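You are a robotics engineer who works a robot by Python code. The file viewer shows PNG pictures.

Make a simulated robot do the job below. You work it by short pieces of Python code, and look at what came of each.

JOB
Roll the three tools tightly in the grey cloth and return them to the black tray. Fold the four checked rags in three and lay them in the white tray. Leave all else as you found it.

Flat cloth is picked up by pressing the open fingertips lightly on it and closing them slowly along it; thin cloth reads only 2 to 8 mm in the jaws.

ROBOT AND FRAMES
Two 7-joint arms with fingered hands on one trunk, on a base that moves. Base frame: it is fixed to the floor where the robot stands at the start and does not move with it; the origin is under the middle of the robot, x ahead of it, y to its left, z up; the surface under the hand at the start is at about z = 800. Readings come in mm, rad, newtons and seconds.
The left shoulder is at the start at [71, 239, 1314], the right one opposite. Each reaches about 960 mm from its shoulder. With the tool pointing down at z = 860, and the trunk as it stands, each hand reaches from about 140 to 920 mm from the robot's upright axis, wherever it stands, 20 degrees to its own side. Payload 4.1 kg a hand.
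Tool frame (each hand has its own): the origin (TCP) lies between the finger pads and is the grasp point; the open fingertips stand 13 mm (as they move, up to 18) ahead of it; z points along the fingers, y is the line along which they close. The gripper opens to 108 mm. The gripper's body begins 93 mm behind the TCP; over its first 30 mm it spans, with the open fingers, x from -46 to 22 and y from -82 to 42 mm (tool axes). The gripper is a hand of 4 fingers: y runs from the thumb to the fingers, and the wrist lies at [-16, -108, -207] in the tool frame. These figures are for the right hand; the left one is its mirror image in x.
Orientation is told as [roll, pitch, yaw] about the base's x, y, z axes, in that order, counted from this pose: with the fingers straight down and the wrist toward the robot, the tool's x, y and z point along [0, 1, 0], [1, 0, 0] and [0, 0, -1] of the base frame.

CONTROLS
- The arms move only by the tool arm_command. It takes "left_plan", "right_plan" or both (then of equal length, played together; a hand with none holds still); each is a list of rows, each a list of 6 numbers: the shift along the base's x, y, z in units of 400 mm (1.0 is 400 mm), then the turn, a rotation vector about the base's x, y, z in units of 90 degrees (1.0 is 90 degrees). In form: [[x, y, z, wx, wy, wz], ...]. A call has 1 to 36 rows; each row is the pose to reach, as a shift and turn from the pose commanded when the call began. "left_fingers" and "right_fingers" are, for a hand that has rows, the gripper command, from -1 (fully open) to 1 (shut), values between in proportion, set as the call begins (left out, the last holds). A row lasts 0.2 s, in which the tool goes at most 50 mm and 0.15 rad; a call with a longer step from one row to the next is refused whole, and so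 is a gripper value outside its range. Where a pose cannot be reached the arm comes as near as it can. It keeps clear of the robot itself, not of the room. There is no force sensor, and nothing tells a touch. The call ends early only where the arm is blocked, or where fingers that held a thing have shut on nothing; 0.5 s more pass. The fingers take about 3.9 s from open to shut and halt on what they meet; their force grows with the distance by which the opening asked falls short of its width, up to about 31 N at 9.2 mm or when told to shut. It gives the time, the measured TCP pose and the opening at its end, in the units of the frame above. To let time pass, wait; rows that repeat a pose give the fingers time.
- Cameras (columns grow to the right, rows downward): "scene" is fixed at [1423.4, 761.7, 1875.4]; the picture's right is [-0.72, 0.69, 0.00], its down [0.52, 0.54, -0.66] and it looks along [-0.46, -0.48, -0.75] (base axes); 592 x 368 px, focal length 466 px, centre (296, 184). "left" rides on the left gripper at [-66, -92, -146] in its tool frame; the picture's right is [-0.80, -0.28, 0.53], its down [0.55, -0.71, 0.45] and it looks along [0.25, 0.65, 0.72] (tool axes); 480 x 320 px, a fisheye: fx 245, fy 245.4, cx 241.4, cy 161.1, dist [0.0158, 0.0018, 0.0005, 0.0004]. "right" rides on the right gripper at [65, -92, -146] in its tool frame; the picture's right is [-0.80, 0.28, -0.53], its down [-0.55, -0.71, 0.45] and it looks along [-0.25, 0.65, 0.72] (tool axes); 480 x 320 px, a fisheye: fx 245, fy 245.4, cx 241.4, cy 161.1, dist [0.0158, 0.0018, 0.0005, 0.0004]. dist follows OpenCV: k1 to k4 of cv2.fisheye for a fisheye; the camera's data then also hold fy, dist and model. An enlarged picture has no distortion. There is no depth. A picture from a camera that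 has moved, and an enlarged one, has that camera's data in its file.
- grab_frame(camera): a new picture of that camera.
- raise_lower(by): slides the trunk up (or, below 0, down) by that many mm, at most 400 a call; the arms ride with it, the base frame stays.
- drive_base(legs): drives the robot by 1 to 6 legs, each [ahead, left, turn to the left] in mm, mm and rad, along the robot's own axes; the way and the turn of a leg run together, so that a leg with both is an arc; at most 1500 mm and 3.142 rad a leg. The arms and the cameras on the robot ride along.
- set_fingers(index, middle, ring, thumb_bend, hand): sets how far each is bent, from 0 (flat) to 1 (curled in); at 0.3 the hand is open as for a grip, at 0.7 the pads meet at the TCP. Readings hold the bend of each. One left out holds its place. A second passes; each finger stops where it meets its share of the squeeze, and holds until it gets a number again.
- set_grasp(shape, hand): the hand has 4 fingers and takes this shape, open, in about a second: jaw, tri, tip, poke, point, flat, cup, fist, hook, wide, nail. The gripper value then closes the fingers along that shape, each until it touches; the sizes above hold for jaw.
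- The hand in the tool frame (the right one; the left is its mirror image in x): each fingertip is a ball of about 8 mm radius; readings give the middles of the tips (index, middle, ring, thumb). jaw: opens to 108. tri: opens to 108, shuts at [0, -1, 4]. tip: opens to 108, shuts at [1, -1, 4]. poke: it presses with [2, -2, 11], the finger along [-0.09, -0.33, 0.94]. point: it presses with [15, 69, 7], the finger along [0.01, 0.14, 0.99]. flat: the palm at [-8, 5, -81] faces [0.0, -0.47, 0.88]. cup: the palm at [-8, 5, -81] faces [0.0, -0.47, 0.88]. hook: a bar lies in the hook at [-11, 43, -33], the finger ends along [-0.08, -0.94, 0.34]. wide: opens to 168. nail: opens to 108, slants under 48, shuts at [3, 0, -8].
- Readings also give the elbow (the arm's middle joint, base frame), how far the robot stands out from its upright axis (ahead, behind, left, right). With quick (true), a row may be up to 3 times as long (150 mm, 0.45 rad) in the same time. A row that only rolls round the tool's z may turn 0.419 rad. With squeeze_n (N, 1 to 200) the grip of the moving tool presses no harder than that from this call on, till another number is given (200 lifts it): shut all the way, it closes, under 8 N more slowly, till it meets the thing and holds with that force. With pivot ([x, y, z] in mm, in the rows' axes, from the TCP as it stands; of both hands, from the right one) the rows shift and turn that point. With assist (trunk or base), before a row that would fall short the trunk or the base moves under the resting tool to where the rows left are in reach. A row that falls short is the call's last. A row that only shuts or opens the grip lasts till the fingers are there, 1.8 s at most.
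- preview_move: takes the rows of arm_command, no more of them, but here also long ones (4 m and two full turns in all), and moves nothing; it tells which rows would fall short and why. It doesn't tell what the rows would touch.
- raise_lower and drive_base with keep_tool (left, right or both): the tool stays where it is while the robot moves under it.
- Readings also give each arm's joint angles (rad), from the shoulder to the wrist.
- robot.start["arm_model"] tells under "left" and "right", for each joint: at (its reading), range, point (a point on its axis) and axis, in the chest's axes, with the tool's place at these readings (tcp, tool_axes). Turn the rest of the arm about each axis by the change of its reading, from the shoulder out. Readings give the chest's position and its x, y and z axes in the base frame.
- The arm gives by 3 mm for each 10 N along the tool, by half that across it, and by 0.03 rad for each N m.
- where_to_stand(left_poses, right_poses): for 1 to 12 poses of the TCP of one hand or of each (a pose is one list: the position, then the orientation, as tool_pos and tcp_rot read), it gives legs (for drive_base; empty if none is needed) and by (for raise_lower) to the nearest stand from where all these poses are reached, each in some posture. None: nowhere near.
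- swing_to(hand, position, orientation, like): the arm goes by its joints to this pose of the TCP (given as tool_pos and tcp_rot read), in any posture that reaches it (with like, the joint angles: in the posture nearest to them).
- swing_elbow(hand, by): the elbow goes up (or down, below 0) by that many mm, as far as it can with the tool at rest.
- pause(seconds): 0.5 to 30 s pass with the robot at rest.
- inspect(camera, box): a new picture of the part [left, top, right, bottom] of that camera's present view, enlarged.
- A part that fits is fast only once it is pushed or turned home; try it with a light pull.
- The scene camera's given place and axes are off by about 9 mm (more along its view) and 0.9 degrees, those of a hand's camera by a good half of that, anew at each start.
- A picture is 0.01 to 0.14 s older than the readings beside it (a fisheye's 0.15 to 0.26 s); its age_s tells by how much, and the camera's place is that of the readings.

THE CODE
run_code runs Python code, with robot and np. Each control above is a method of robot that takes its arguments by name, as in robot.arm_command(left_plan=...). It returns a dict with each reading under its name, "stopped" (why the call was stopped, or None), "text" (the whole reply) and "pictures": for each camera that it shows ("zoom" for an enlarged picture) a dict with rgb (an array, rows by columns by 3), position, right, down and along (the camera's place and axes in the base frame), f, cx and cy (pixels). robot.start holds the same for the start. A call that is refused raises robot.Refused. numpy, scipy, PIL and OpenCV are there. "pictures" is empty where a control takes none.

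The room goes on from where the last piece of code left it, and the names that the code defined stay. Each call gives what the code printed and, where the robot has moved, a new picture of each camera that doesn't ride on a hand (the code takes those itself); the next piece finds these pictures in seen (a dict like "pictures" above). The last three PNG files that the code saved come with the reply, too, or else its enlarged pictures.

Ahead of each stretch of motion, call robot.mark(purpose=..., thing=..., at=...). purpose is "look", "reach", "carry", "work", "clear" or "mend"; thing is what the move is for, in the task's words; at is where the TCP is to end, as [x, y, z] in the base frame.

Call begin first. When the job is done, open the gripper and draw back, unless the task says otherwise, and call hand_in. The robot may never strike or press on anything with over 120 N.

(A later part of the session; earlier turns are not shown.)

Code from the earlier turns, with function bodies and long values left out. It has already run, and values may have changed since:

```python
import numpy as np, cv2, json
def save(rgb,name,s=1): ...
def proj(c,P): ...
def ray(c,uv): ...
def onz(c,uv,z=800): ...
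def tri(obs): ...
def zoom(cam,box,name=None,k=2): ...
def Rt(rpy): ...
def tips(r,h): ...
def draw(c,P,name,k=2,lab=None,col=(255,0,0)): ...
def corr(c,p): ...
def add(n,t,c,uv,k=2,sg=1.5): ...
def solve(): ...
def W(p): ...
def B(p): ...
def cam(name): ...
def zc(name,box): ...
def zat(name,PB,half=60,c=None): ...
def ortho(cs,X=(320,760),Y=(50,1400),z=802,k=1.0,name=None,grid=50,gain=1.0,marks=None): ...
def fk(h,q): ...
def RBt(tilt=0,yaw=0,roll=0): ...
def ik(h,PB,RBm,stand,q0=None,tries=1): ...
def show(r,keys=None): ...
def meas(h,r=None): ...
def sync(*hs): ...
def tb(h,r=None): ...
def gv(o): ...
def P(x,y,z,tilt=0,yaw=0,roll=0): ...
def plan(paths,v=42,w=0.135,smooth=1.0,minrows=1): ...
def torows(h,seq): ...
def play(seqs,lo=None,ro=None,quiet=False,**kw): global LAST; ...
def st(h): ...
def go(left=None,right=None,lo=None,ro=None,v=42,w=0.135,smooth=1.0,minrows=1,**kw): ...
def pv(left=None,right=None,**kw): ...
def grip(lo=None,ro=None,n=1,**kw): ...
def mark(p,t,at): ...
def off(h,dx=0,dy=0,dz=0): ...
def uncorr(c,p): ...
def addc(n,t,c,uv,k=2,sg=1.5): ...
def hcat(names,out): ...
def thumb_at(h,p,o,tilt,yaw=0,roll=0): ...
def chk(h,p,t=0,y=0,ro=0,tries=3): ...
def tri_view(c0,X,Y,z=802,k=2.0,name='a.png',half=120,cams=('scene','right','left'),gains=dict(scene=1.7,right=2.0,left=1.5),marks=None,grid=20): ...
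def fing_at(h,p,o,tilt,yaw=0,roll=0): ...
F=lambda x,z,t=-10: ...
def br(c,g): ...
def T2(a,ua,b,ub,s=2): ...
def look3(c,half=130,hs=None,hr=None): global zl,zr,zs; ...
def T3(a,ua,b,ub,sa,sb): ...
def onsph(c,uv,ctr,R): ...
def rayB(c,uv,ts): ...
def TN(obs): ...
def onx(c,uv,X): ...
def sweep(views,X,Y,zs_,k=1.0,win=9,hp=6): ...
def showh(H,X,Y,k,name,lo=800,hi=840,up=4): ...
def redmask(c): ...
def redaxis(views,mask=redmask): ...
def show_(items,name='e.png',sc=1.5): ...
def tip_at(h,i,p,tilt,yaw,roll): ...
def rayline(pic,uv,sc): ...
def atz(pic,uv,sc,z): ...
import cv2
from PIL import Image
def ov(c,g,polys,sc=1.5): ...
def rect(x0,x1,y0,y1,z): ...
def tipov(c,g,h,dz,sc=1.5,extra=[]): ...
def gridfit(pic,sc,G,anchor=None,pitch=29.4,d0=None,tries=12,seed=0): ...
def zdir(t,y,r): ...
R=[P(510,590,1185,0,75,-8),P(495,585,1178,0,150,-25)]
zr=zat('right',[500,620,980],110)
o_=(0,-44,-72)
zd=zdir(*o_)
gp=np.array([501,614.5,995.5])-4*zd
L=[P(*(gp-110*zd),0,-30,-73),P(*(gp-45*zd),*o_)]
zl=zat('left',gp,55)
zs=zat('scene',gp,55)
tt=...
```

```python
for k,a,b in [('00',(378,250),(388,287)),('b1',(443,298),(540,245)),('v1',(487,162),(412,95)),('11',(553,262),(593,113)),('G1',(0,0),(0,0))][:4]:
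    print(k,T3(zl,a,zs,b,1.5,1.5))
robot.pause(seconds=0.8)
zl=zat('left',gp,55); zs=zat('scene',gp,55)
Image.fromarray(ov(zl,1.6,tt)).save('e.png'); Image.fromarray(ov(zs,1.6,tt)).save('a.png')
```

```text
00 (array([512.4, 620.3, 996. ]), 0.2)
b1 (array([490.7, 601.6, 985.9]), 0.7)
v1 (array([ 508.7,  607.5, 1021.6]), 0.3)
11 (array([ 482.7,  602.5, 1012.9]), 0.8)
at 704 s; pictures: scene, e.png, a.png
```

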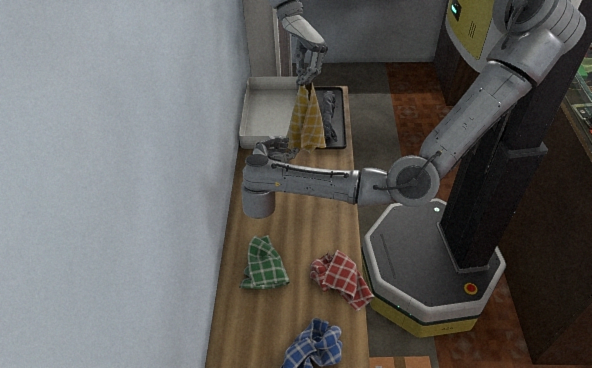

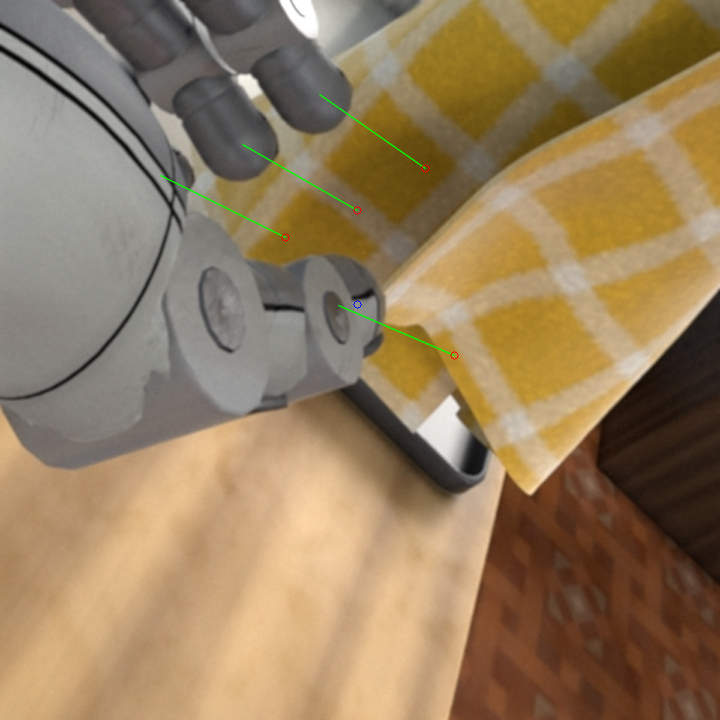

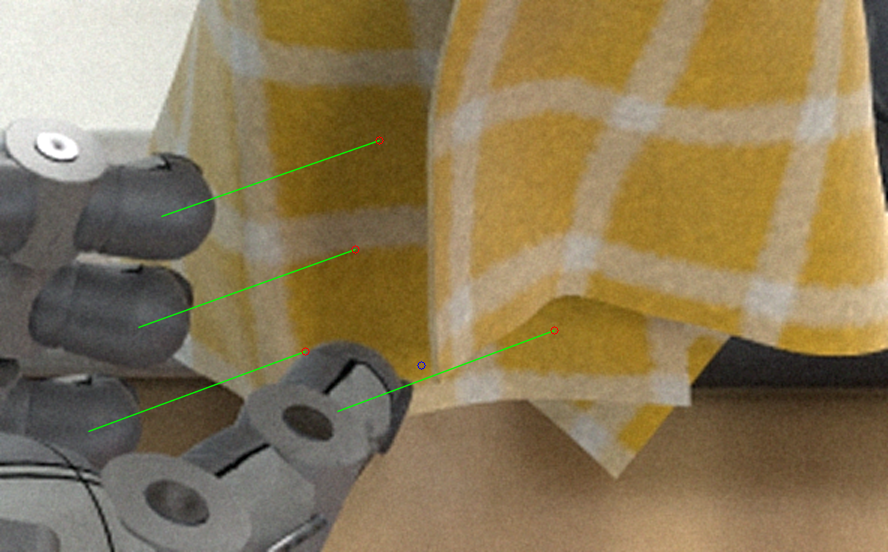

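```python
robot.pause(seconds=4)
zs0=zat('scene',gp,55)
robot.pause(seconds=0.5)
zl=zat('left',gp,55); zs=zat('scene',gp,55)
Image.fromarray(ov(zl,1.6,tt)).save('e.png'); Image.fromarray(np.vstack([ov(zs,1.6,tt),ov(zs0,1.6,tt)])).save('a.png')
```

```text
at 709 s; pictures: scene, e.png, a.png
```

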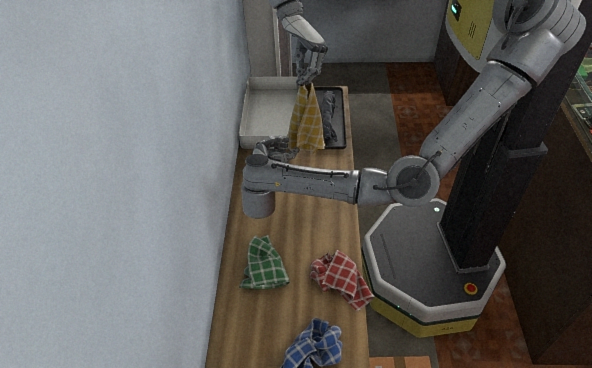

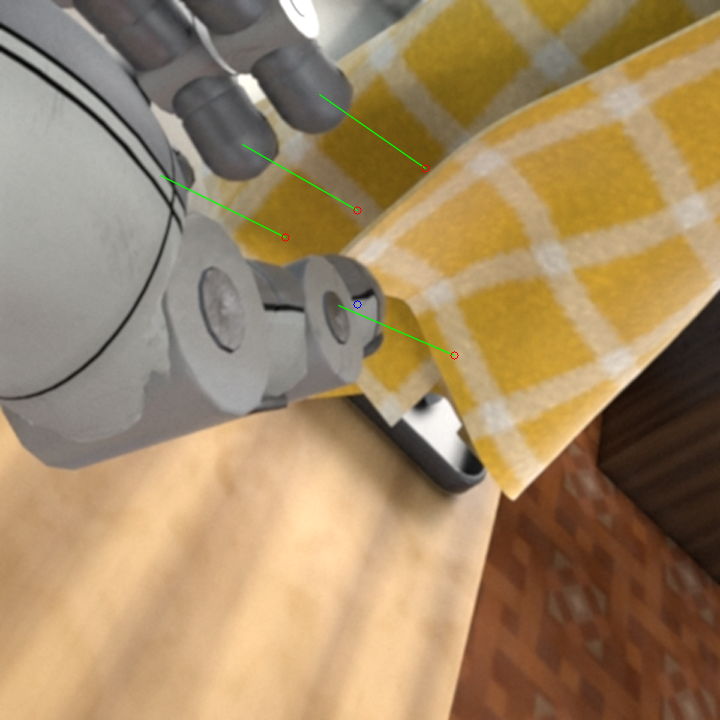

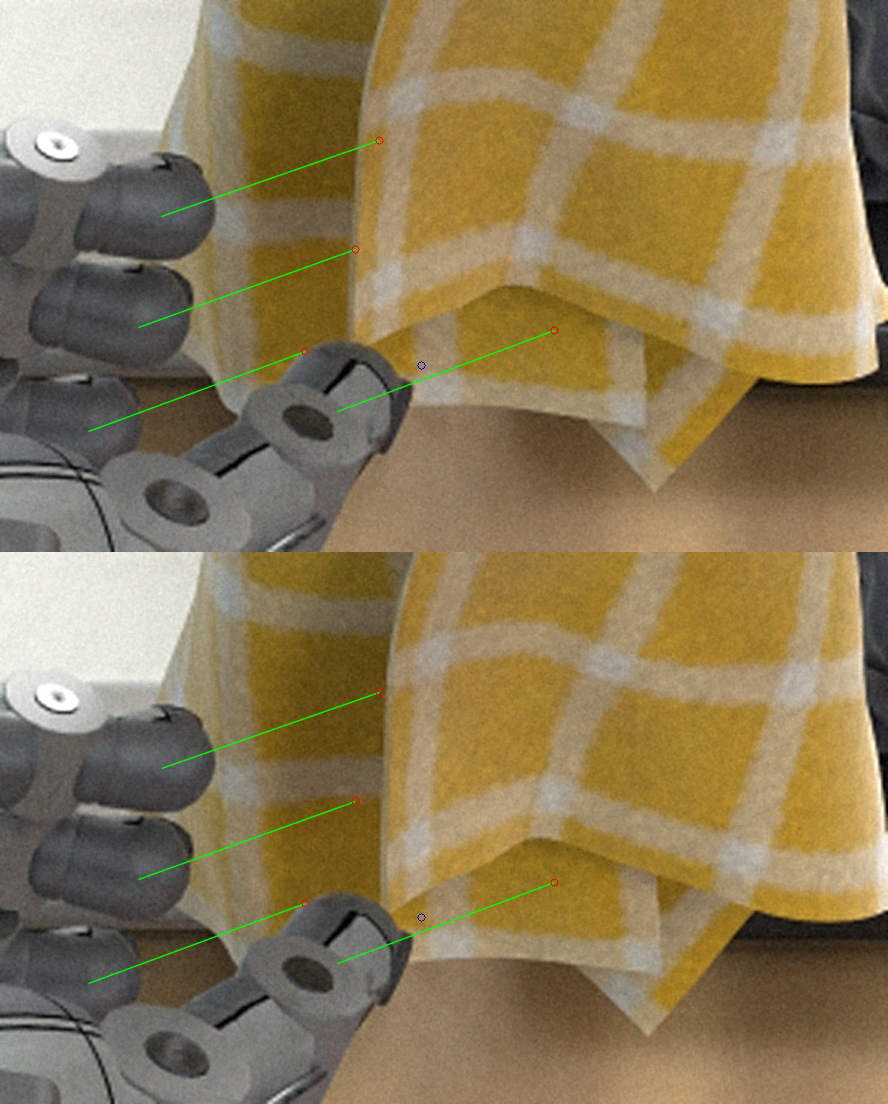

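```python
gp=np.array([506.5,615.5,997])-4*zd
go(left=[P(*(gp-25*zd),*o_),P(*gp,*o_)],lo=30,v=14)
zlA=zat('left',gp,45)
grip(lo=0,n=6,squeeze_n=11)
zlB=zat('left',gp,45); zs=zat('scene',gp,55)
show_([(zlA,1.6),(zlB,1.6)],'e.png',1.5); show_([(zs,1.6)],'a.png',1.5)
```

```text
t710.3 left [510.6 617.7 998.7] err [ 1.5 -0.6  0.5] tilt -0.3 yaw -43.7 roll -72.1 open 29.4 tips [[522.8, 597.4, 1005.0], [527.0, 601.0, 988.1], [533.2, 607.5, 972.3], [492.2, 632.1, 996.7]]
t714.0 left [509.8 618.2 998.6] err [ 0.7 -0.1  0.4] tilt -0.3 yaw -43.7 roll -72.1 open 0.0 tips [[506.1, 612.0, 1008.3], [509.6, 615.5, 987.5], [516.4, 623.3, 972.6], [501.8, 619.9, 998.6]]
at 714 s; pictures: scene, e.png, a.png
```

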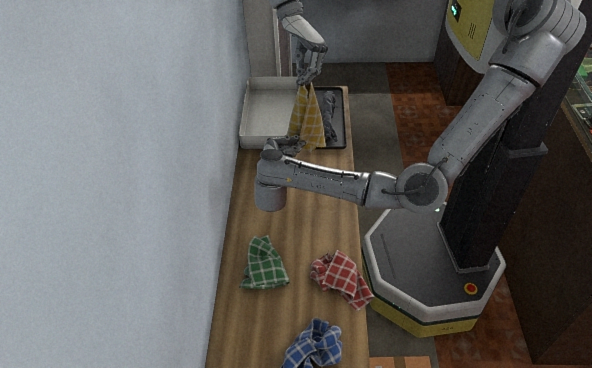

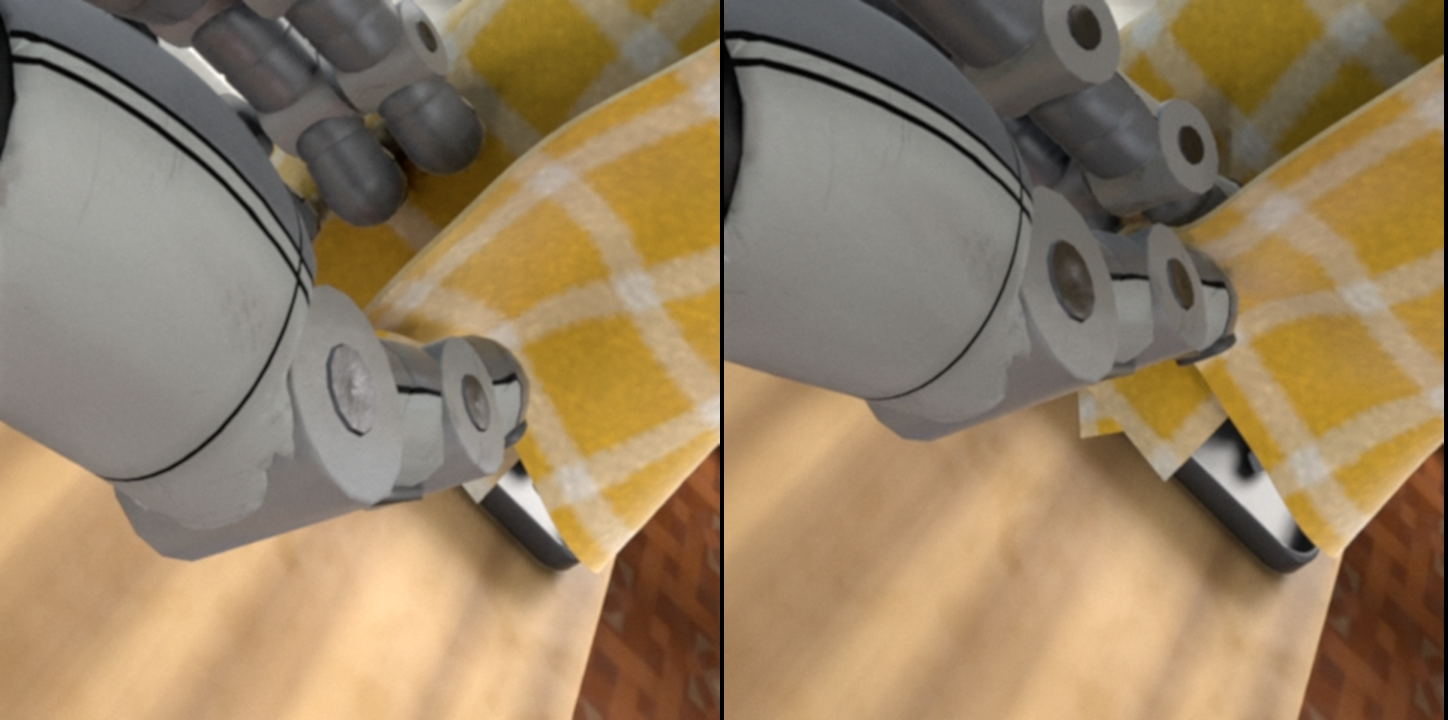

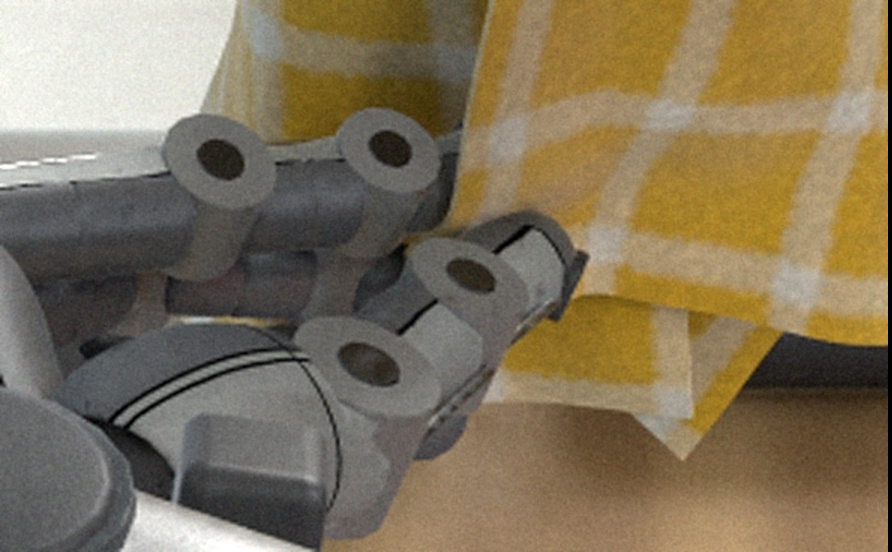

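```python
R=[P(508,565,1162,0,75,-10),P(530,528,1130,0,0,3)]
L=[P(520,690,1045,0,-24,-45),P(530,736,1130,0,0,-5)]
pv(left=L,right=R)
mark('carry','yellow rag',[530,736,1130])
go(left=L,right=R)
robot.pause(seconds=1.5)
zs=zat('scene',[530,630,1000],190); zl=zat('left',[530,640,1000],150); zr=zat('right',[530,630,1000],150)
show_([(zl,1.6),(zr,2.0)],'e.png',1.7); show_([(zs,1.6)],'a.png',2)
```

```text
every row is in reach
left fingertips at the last pose, as now bent (base frame): [[889.0, 136.0, 1127.0], [904.0, 151.0, 1124.0], [915.0, 164.0, 1128.0], [889.0, 150.0, 1126.0]]
right fingertips at the last pose, as now bent (base frame): [[757.0, 3.0, 1126.0], [742.0, -9.0, 1125.0], [729.0, -21.0, 1128.0], [743.0, 6.0, 1126.0]]
t719.4 left [ 529.7  735.5 1129.5] err [-0.3 -0.5 -0.5] tilt -0.0 yaw 0.1 roll -4.8 open 0.0 tips [[531.2, 723.8, 1126.8], [530.3, 745.7, 1124.6], [531.0, 762.7, 1127.1], [522.7, 733.8, 1125.5]]
t719.4 right [ 530.8  528.1 1131.5] err [0.8 0.1 1.5] tilt 0.2 yaw 0.4 roll 3.2 open 0.0 tips [[533.8, 537.9, 1127.4], [530.5, 518.9, 1126.3], [531.2, 500.7, 1129.1], [522.8, 529.4, 1127.2]]
at 721 s; pictures: scene, e.png, a.png
```

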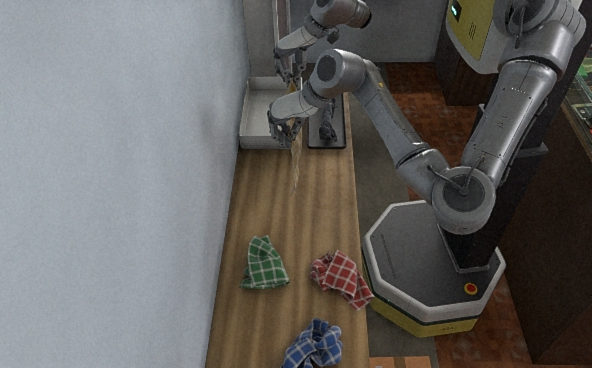

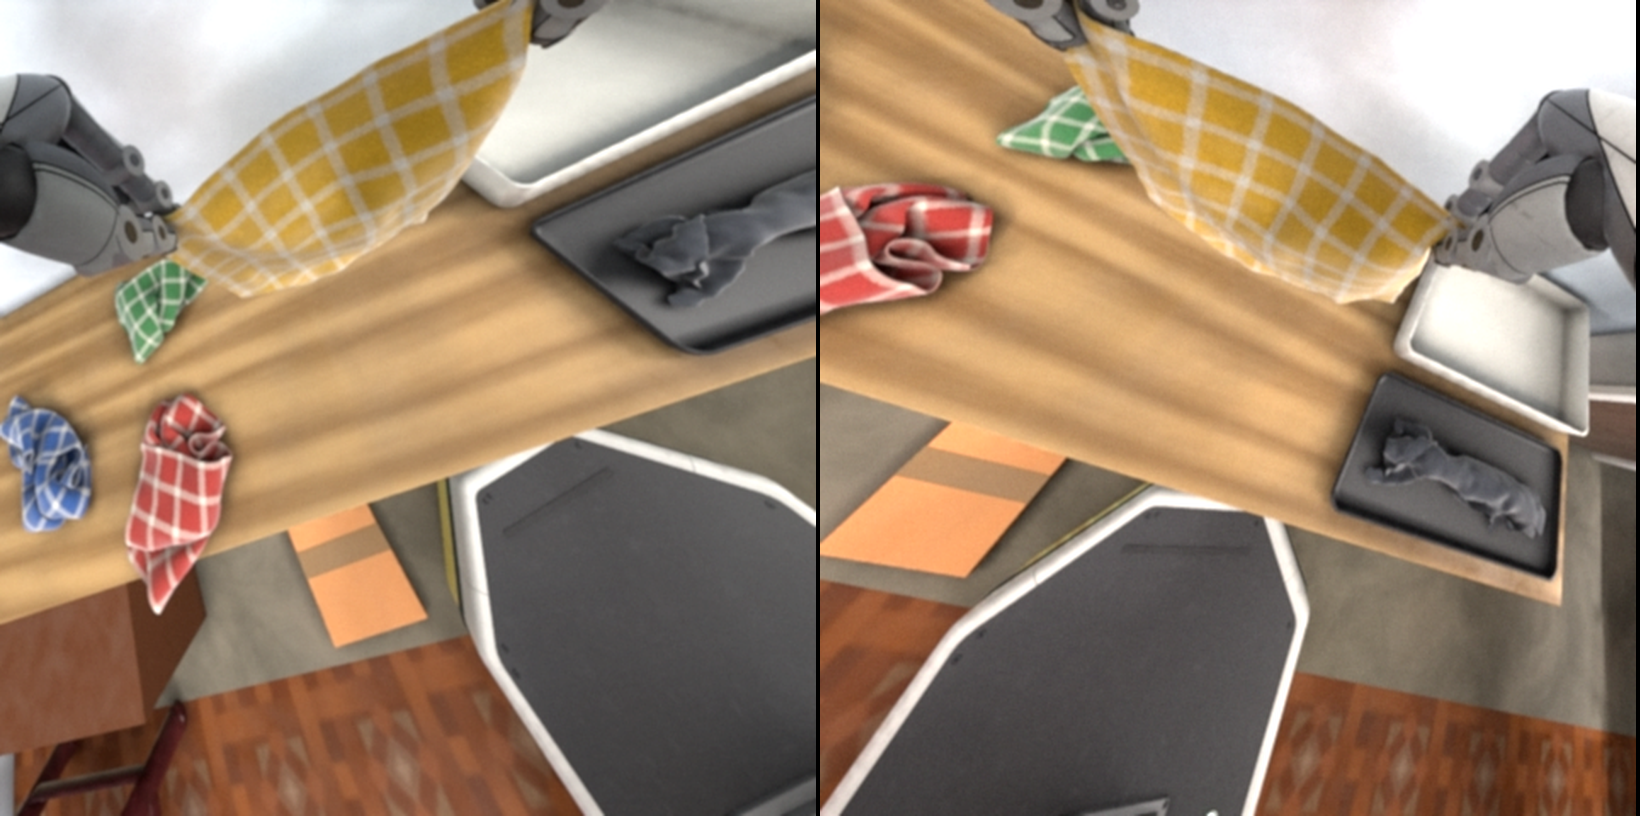

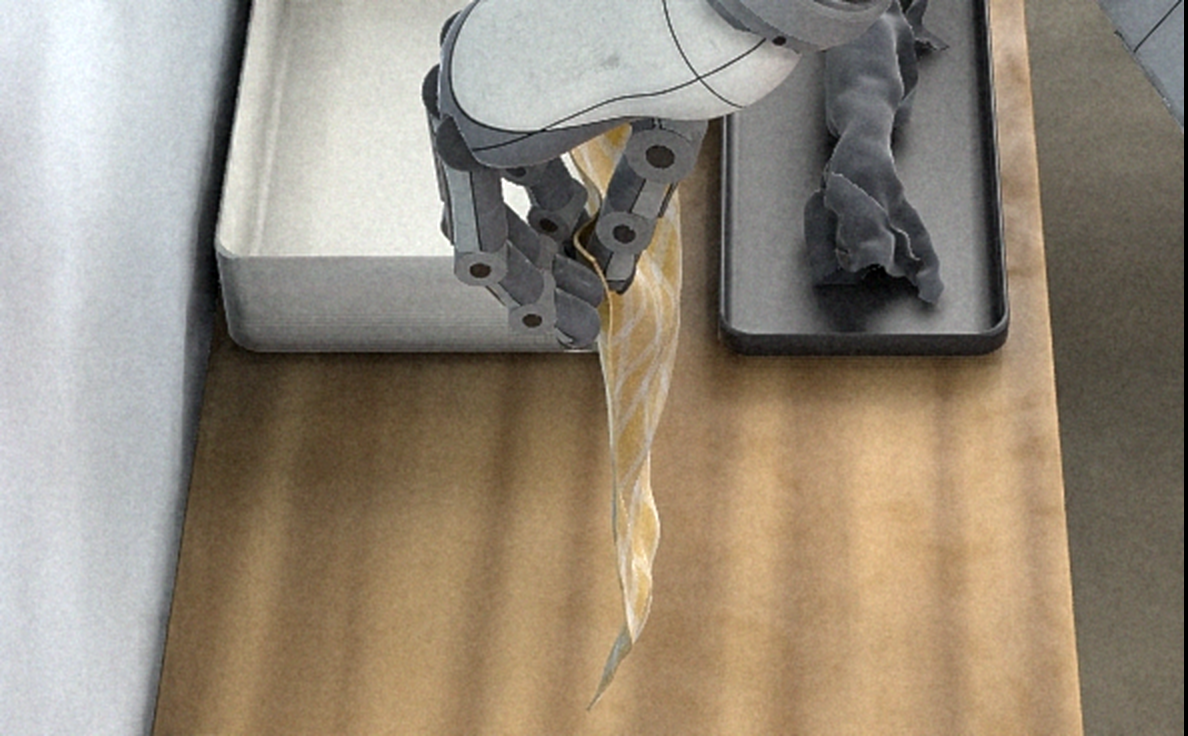

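```python
print('BL',T3(zl,(243,296),zs,(590,707),1.7,2),T3(zr,(1160-820,205),zs,(590,707),1.7,2))
print('BR',T3(zl,(427,220),zr,(1397-820,301),1.7,1.7))
zl1=zat('left',[530,640,900],125); zr1=zat('right',[530,630,900],125)
show_([(zl1,1.6),(zr1,2.0)],'e.png',1.7)
zt=zat('scene',[615,300,830],170); ortho([zt],(490,730),(100,470),z=863,k=2.6,name='a.png',grid=20,gain=1.3)
```

```text
BL (array([531.5, 741.7, 913.5]), 3.5) (array([529.6, 742.1, 913.8]), 5.4)
BR (array([586. , 452.9, 695.9]), 25.9)
at 721 s; pictures: e.png, a.png
```

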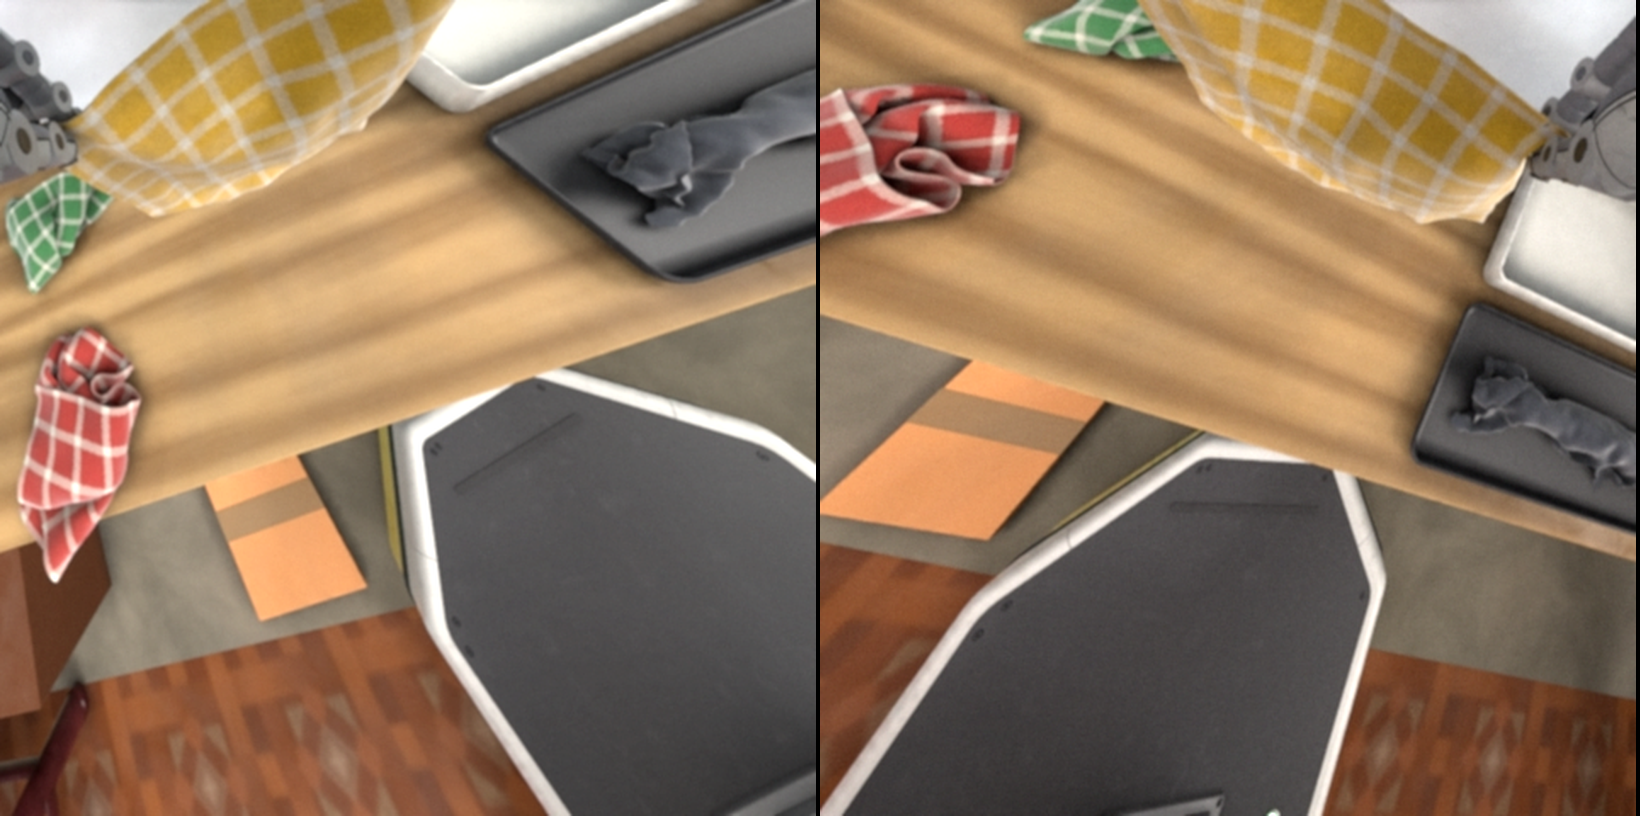

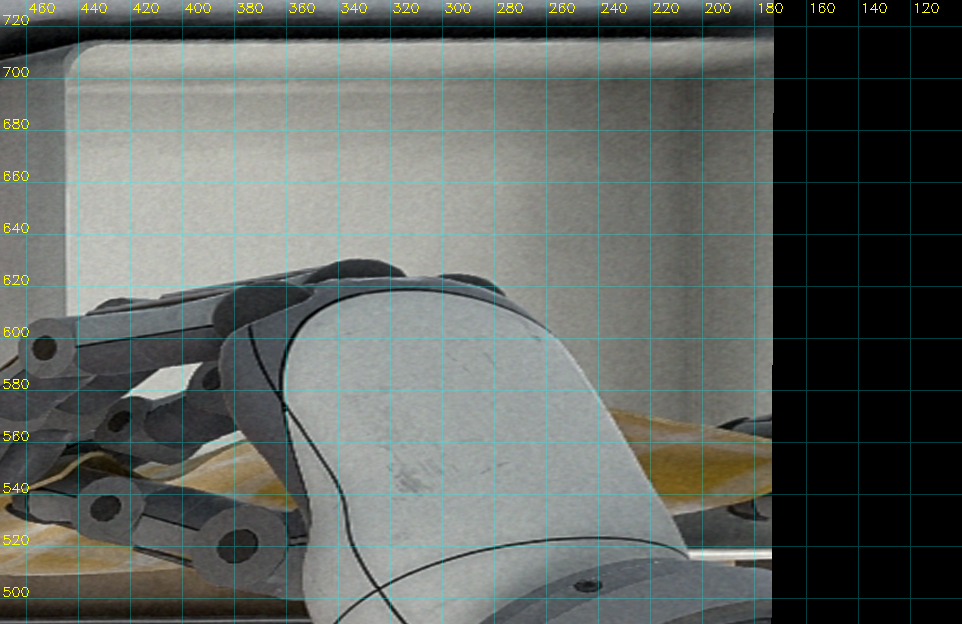

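```python
zl2=zat('left',[528,635,1085],112); zr2=zat('right',[528,630,1085],112)
show_([(zl2,1.6),(zr2,2.0)],'e.png',2)
```

```text
at 721 s; pictures: e.png
```

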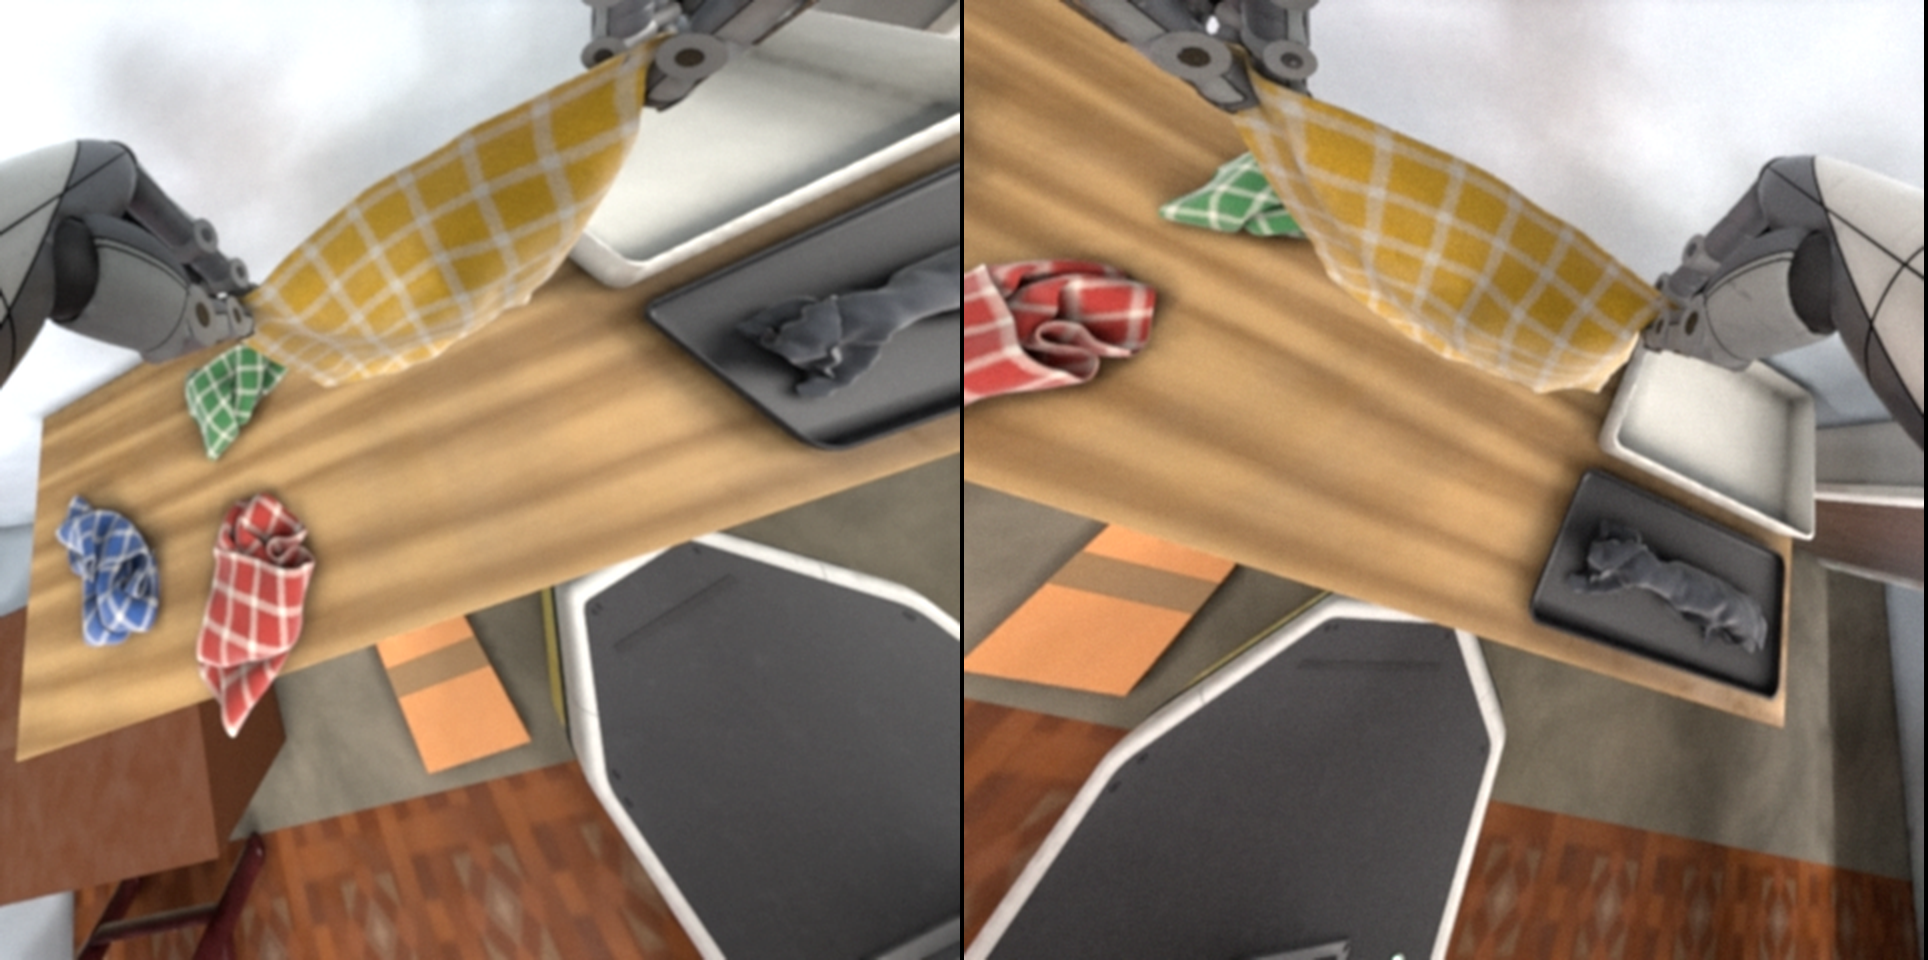

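```python
A=[(265,300),(305,255),(355,215),(405,182),(468,148),(540,108),(625,65)]
Bp=[(1295,105),(1382,140),(1455,170),(1512,205),(1570,240),(1615,272),(1655,300)]
pp=[T3(zl2,a,zr2,(b[0]-964,b[1]),2,2) for a,b in zip(A,Bp)]
for p in pp: print(p)
print(np.linalg.norm(np.diff([p[0] for p in pp],axis=0),axis=1).round(1))
A=[(290,322),(332,287),(378,252),(425,222),(483,192),(553,163)]
Bp=[(1305,172),(1378,197),(1445,222),(1497,245),(1545,275),(1588,302)]
pp=[T3(zl2,a,zr2,(b[0]-964,b[1]),2,2) for a,b in zip(A,Bp)]
for p in pp: print(p)
for uv in [(1597-964,391),(1540-964,392)]:
    o,d=rayline(zr2,uv,2); print([ (o+(z-o[2])/d[2]*d).round() for z in (930,910,890)])
```

```text
(array([ 527.5,  717. , 1126.2]), 1.7)
(array([ 537.5,  687.6, 1125.6]), 0.1)
(array([ 541.5,  655.7, 1129.4]), 0.3)
(array([ 543.7,  626.6, 1127.6]), 0.5)
(array([ 544.6,  593.6, 1125.7]), 0.2)
(array([ 538.3,  565.1, 1132.8]), 0.4)
(array([ 529.1,  542.3, 1143.4]), 0.0)
[31.1 32.4 29.2 33.1 30.  26.8]
(array([ 522.5,  716. , 1091.3]), 1.6)
(array([ 527.7,  684.6, 1095.3]), 1.3)
(array([ 532.3,  653. , 1098. ]), 0.7)
(array([ 533.4,  624.8, 1101.7]), 0.1)
(array([ 531.1,  594.9, 1104.2]), 0.1)
(array([ 524.9,  567.7, 1111.1]), 1.4)
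[array([539., 500., 930.]), array([544., 495., 910.]), array([550., 490., 890.])]
[array([515., 549., 930.]), array([519., 547., 910.]), array([524., 545., 890.])]
at 721 s; pictures: none, as the robot has not moved
```

```python
import time
def sim(paths,c=22.,L=212.,N=31,mu=0.5,mu2=0.6,speed=160.,dt=2.2e-4,th=2.5,snap=None,hold=0.4):
    # paths: list of (K,2) waypoints for the held end; mass per length 1
    ds=L/(N-1); g=9810.; Bn=g*c**3; EA=g*L/0.006; m=ds
    nb=len(paths); S=[np.r_[0,np.cumsum(np.linalg.norm(np.diff(p,axis=0),axis=1))] for p in paths]
    T=max(s[-1] for s in S)/speed+hold; n=int(T/dt)
    ts=np.arange(n)*dt
    H=np.stack([np.stack([np.interp(ts*speed,s,p[:,k]) for k in (0,1)],1) for s,p in zip(S,paths)],1)
    x=np.zeros((nb,N,2)); x[:,:,0]=H[0][:,None,0]; x[:,:,1]=H[0][:,None,1]-np.arange(N)[::-1]*ds
    x[:,0,0]+=1.0
    v=np.zeros_like(x); kc=m*4e6*0.5
    far=(np.abs(np.arange(N)[:,None]-(np.arange(N-1)[None,:]+0.5))>2.6)
    out=[]; I=J=Bi=np.array([],int)
    for it in range(n):
        e=x[:,1:]-x[:,:-1]; l=np.sqrt((e*e).sum(2)); t=e/l[...,None]
        f=np.zeros_like(x); f[...,1]-=m*g
        fs=(EA*(l/ds-1)+0.15*m/dt*((v[:,1:]-v[:,:-1])*t).sum(2))[...,None]*t; f[:,:-1]+=fs; f[:,1:]-=fs
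        a=np.arctan2(t[:,:-1,0]*t[:,1:,1]-t[:,:-1,1]*t[:,1:,0],(t[:,:-1]*t[:,1:]).sum(2)); M=Bn*a/ds
        nr=np.stack([-t[...,1],t[...,0]],2)/l[...,None]
        Q=np.zeros((nb,N-1)); Q[:,:-1]+=M; Q[:,1:]-=M
        fq=Q[...,None]*nr; f[:,1:]+=fq; f[:,:-1]-=fq
        if it%40==0:
            mid=(x[:,1:]+x[:,:-1])/2; D=np.linalg.norm(x[:,:,None]-mid[:,None],axis=3)
            Bi,I,J=np.nonzero((D<ds*0.6+th+3)&far)
        if len(I):
            p=x[Bi,I]; a0=x[Bi,J]; tt_=t[Bi,J]; s=np.clip(((p-a0)*tt_).sum(1)/l[Bi,J],0,1)
            d=p-(a0+s[:,None]*e[Bi,J]); dn=np.sqrt((d*d).sum(1))+1e-9; pen=np.maximum(th-dn,0); nn=d/dn[:,None]
            vr=v[Bi,I]-((1-s)[:,None]*v[Bi,J]+s[:,None]*v[Bi,J+1]); vt=(vr*tt_).sum(1)
            fn=0.4*kc*pen; ft=-np.sign(vt)*np.minimum(mu2*fn,np.abs(vt)*m/dt*0.2)
            F_=fn[:,None]*nn+ft[:,None]*tt_
            np.add.at(f,(Bi,I),F_); np.add.at(f,(Bi,J),-(1-s)[:,None]*F_); np.add.at(f,(Bi,J+1),-s[:,None]*F_)
        f-=14*m*v
        v+=dt*f/m
        hit=(x[...,1]+dt*v[...,1])<0
        dv=np.where(hit,-x[...,1]/dt-v[...,1],0); v[...,1]+=dv
        v[...,0]-=np.sign(v[...,0])*np.minimum(np.abs(v[...,0]),mu*np.maximum(dv,0))
        v[:,-1]=(H[it]-x[:,-1])/dt; x+=dt*v
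        if snap and it%(n//snap)==0: out.append(x.copy())
    out.append(x.copy()); return out
def drawsim(outs,name='a.png',k=2.2,cols=4,labels=None):
    nb=outs[0].shape[0]; Wd,Hd=int(170*k),int(150*k); im=np.full((Hd*((nb+cols-1)//cols),Wd*cols,3),255,np.uint8)
    for b in range(nb):
        ox,oy=(b%cols)*Wd,(b//cols)*Hd
        for gx in range(-120,41,20): cv2.line(im,(int(ox+(gx+125)*k),oy+Hd-20),(int(ox+(gx+125)*k),oy+Hd-14),(0,0,0),1)
        for i,o in enumerate(outs):
            last=i==len(outs)-1
            pts=np.stack([ox+(o[b,:,0]+125)*k,oy+Hd-20-np.minimum(o[b,:,1],135)*k],1).astype(np.int32)
            cv2.polylines(im,[pts],False,(200,0,0) if last else (170,170,220),2 if last else 1,cv2.LINE_AA)
        if labels: cv2.putText(im,labels[b],(ox+4,oy+16),0,0.45,(0,0,0),1)
    Image.fromarray(im).save(name)
def folds(x,L=212.):
    xs=x[:,0]; N=len(xs); i1=np.argmin(xs[:int(N*.55)]); i2=i1+np.argmax(xs[i1:])
    return dict(edge=round(xs[0]),f1=round(xs[i1]),s1=round(i1*L/(N-1)),f2=round(xs[i2]),s2=round(i2*L/(N-1)),end=round(xs[-1]),h=round(x[:,1].max()))
ps=[];lb=[]
for a,za,b,zb in [(-75,150,0,80),(-65,150,0,80),(-55,160,0,80),(-45,165,10,80),(-65,150,15,75),(-55,160,15,75),(-65,135,0,70),(-45,150,0,75)]:
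    ps.append(np.array([[0,216],[-8,208],[a,za],[b,zb],[-60,22.]])); lb.append(str((a,za,b,zb)))
t0=time.time(); o=sim(ps,snap=8); print(time.time()-t0)
for b in range(len(ps)): print(lb[b],folds(o[-1][b]))
drawsim(o,labels=lb)
```

```text
1.3629915714263916
(-75, 150, 0, 80) {'edge': 1, 'f1': -98, 's1': 106, 'f2': -35, 's2': 184, 'end': -60, 'h': 23}
(-65, 150, 0, 80) {'edge': 1, 'f1': -99, 's1': 106, 'f2': -35, 's2': 184, 'end': -60, 'h': 23}
(-55, 160, 0, 80) {'edge': 1, 'f1': -100, 's1': 106, 'f2': -36, 's2': 184, 'end': -60, 'h': 23}
(-45, 165, 10, 80) {'edge': 1, 'f1': -88, 's1': 92, 'f2': -25, 's2': 170, 'end': -60, 'h': 25}
(-65, 150, 15, 75) {'edge': 1, 'f1': -84, 's1': 92, 'f2': -22, 's2': 170, 'end': -60, 'h': 25}
(-55, 160, 15, 75) {'edge': 1, 'f1': -84, 's1': 92, 'f2': -22, 's2': 170, 'end': -60, 'h': 25}
(-65, 135, 0, 70) {'edge': 1, 'f1': -95, 's1': 99, 'f2': -32, 's2': 177, 'end': -60, 'h': 24}
(-45, 150, 0, 75) {'edge': 1, 'f1': -96, 's1': 99, 'f2': -34, 's2': 177, 'end': -60, 'h': 23}
at 721 s; pictures: a.png
```

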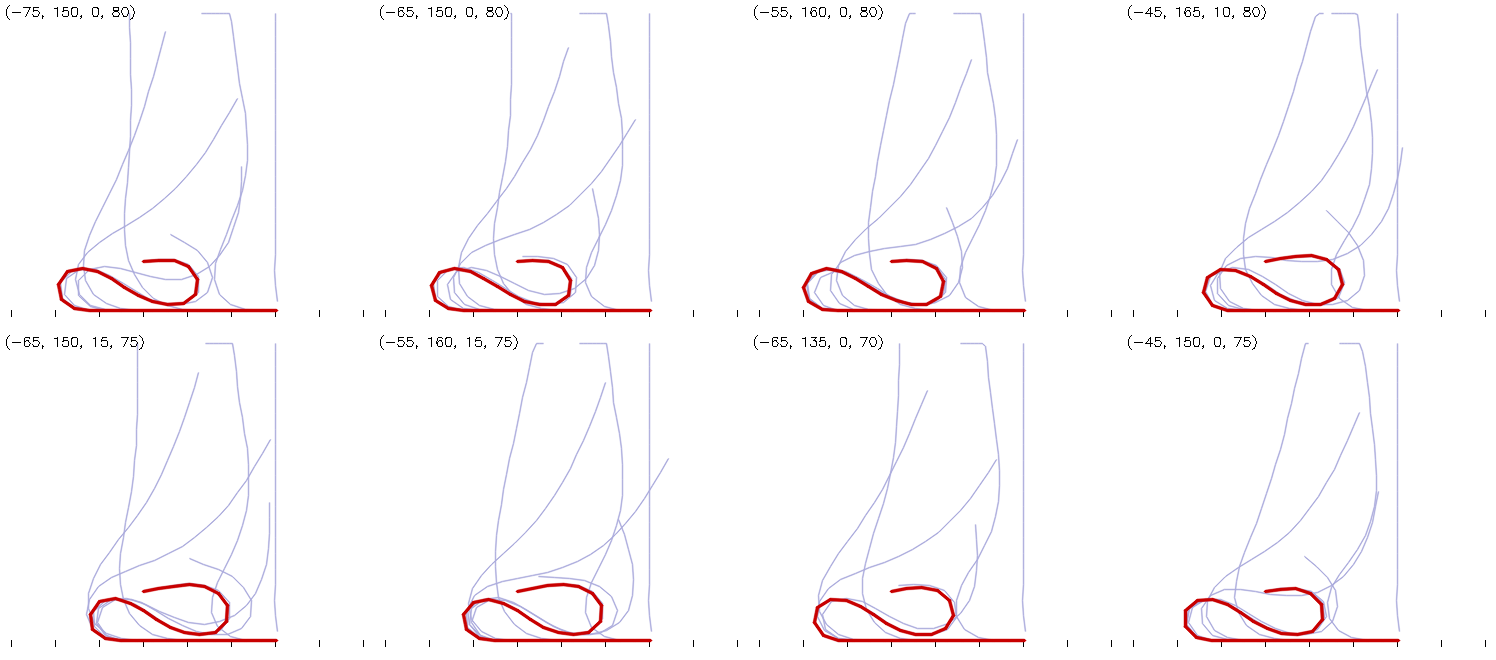

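```python
ps=[];lb=[]
for b,zb,m,zm,e,ze in [(30,75,-10,62,-60,25),(35,65,-10,60,-60,25),(45,50,0,55,-60,25),(30,90,0,60,-60,25),(45,60,0,62,-60,25),(40,75,-5,70,-60,30),(55,45,0,62,-60,30),(30,75,-10,75,-55,30)]:
    ps.append(np.array([[0,216],[-8,208],[-45,165],[b,zb],[m,zm],[e,ze]],float)); lb.append(str((b,zb,m,zm,e,ze)))
for c_,nm in ((22,'a.png'),(16,'b.png')):
    o=sim(ps,c=c_,snap=8,speed=110)
    for b in range(len(ps)): print(c_,lb[b],folds(o[-1][b]))
    drawsim(o,nm,labels=lb)
```

```text
22 (30, 75, -10, 62, -60, 25) {'edge': -2, 'f1': -2, 's1': 0, 'f2': 63, 's2': 71, 'end': -60, 'h': 25}
22 (35, 65, -10, 60, -60, 25) {'edge': -2, 'f1': -2, 's1': 0, 'f2': 63, 's2': 71, 'end': -60, 'h': 25}
22 (45, 50, 0, 55, -60, 25) {'edge': -2, 'f1': -2, 's1': 0, 'f2': 63, 's2': 71, 'end': -60, 'h': 25}
22 (30, 90, 0, 60, -60, 25) {'edge': -2, 'f1': -2, 's1': 0, 'f2': 63, 's2': 71, 'end': -60, 'h': 25}
22 (45, 60, 0, 62, -60, 25) {'edge': -2, 'f1': -2, 's1': 0, 'f2': 63, 's2': 71, 'end': -60, 'h': 25}
22 (40, 75, -5, 70, -60, 30) {'edge': -2, 'f1': -2, 's1': 0, 'f2': 61, 's2': 71, 'end': -60, 'h': 30}
22 (55, 45, 0, 62, -60, 30) {'edge': -2, 'f1': -2, 's1': 0, 'f2': 61, 's2': 71, 'end': -60, 'h': 30}
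22 (30, 75, -10, 75, -55, 30) {'edge': -2, 'f1': -2, 's1': 0, 'f2': 64, 's2': 71, 'end': -55, 'h': 30}
16 (30, 75, -10, 62, -60, 25) {'edge': 0, 'f1': -64, 's1': 71, 'f2': 1, 's2': 141, 'end': -60, 'h': 25}
16 (35, 65, -10, 60, -60, 25) {'edge': 0, 'f1': -65, 's1': 71, 'f2': -1, 's2': 141, 'end': -60, 'h': 25}
16 (45, 50, 0, 55, -60, 25) {'edge': 0, 'f1': -66, 's1': 71, 'f2': -1, 's2': 141, 'end': -60, 'h': 25}
16 (30, 90, 0, 60, -60, 25) {'edge': 0, 'f1': -61, 's1': 64, 'f2': 4, 's2': 141, 'end': -60, 'h': 25}
16 (45, 60, 0, 62, -60, 25) {'edge': 0, 'f1': -63, 's1': 71, 'f2': 2, 's2': 141, 'end': -60, 'h': 25}
16 (40, 75, -5, 70, -60, 30) {'edge': 0, 'f1': -61, 's1': 64, 'f2': 3, 's2': 134, 'end': -60, 'h': 30}
16 (55, 45, 0, 62, -60, 30) {'edge': 0, 'f1': -63, 's1': 71, 'f2': 0, 's2': 141, 'end': -60, 'h': 30}
16 (30, 75, -10, 75, -55, 30) {'edge': 0, 'f1': -64, 's1': 71, 'f2': 2, 's2': 141, 'end': -55, 'h': 30}
at 721 s; pictures: a.png, b.png
```

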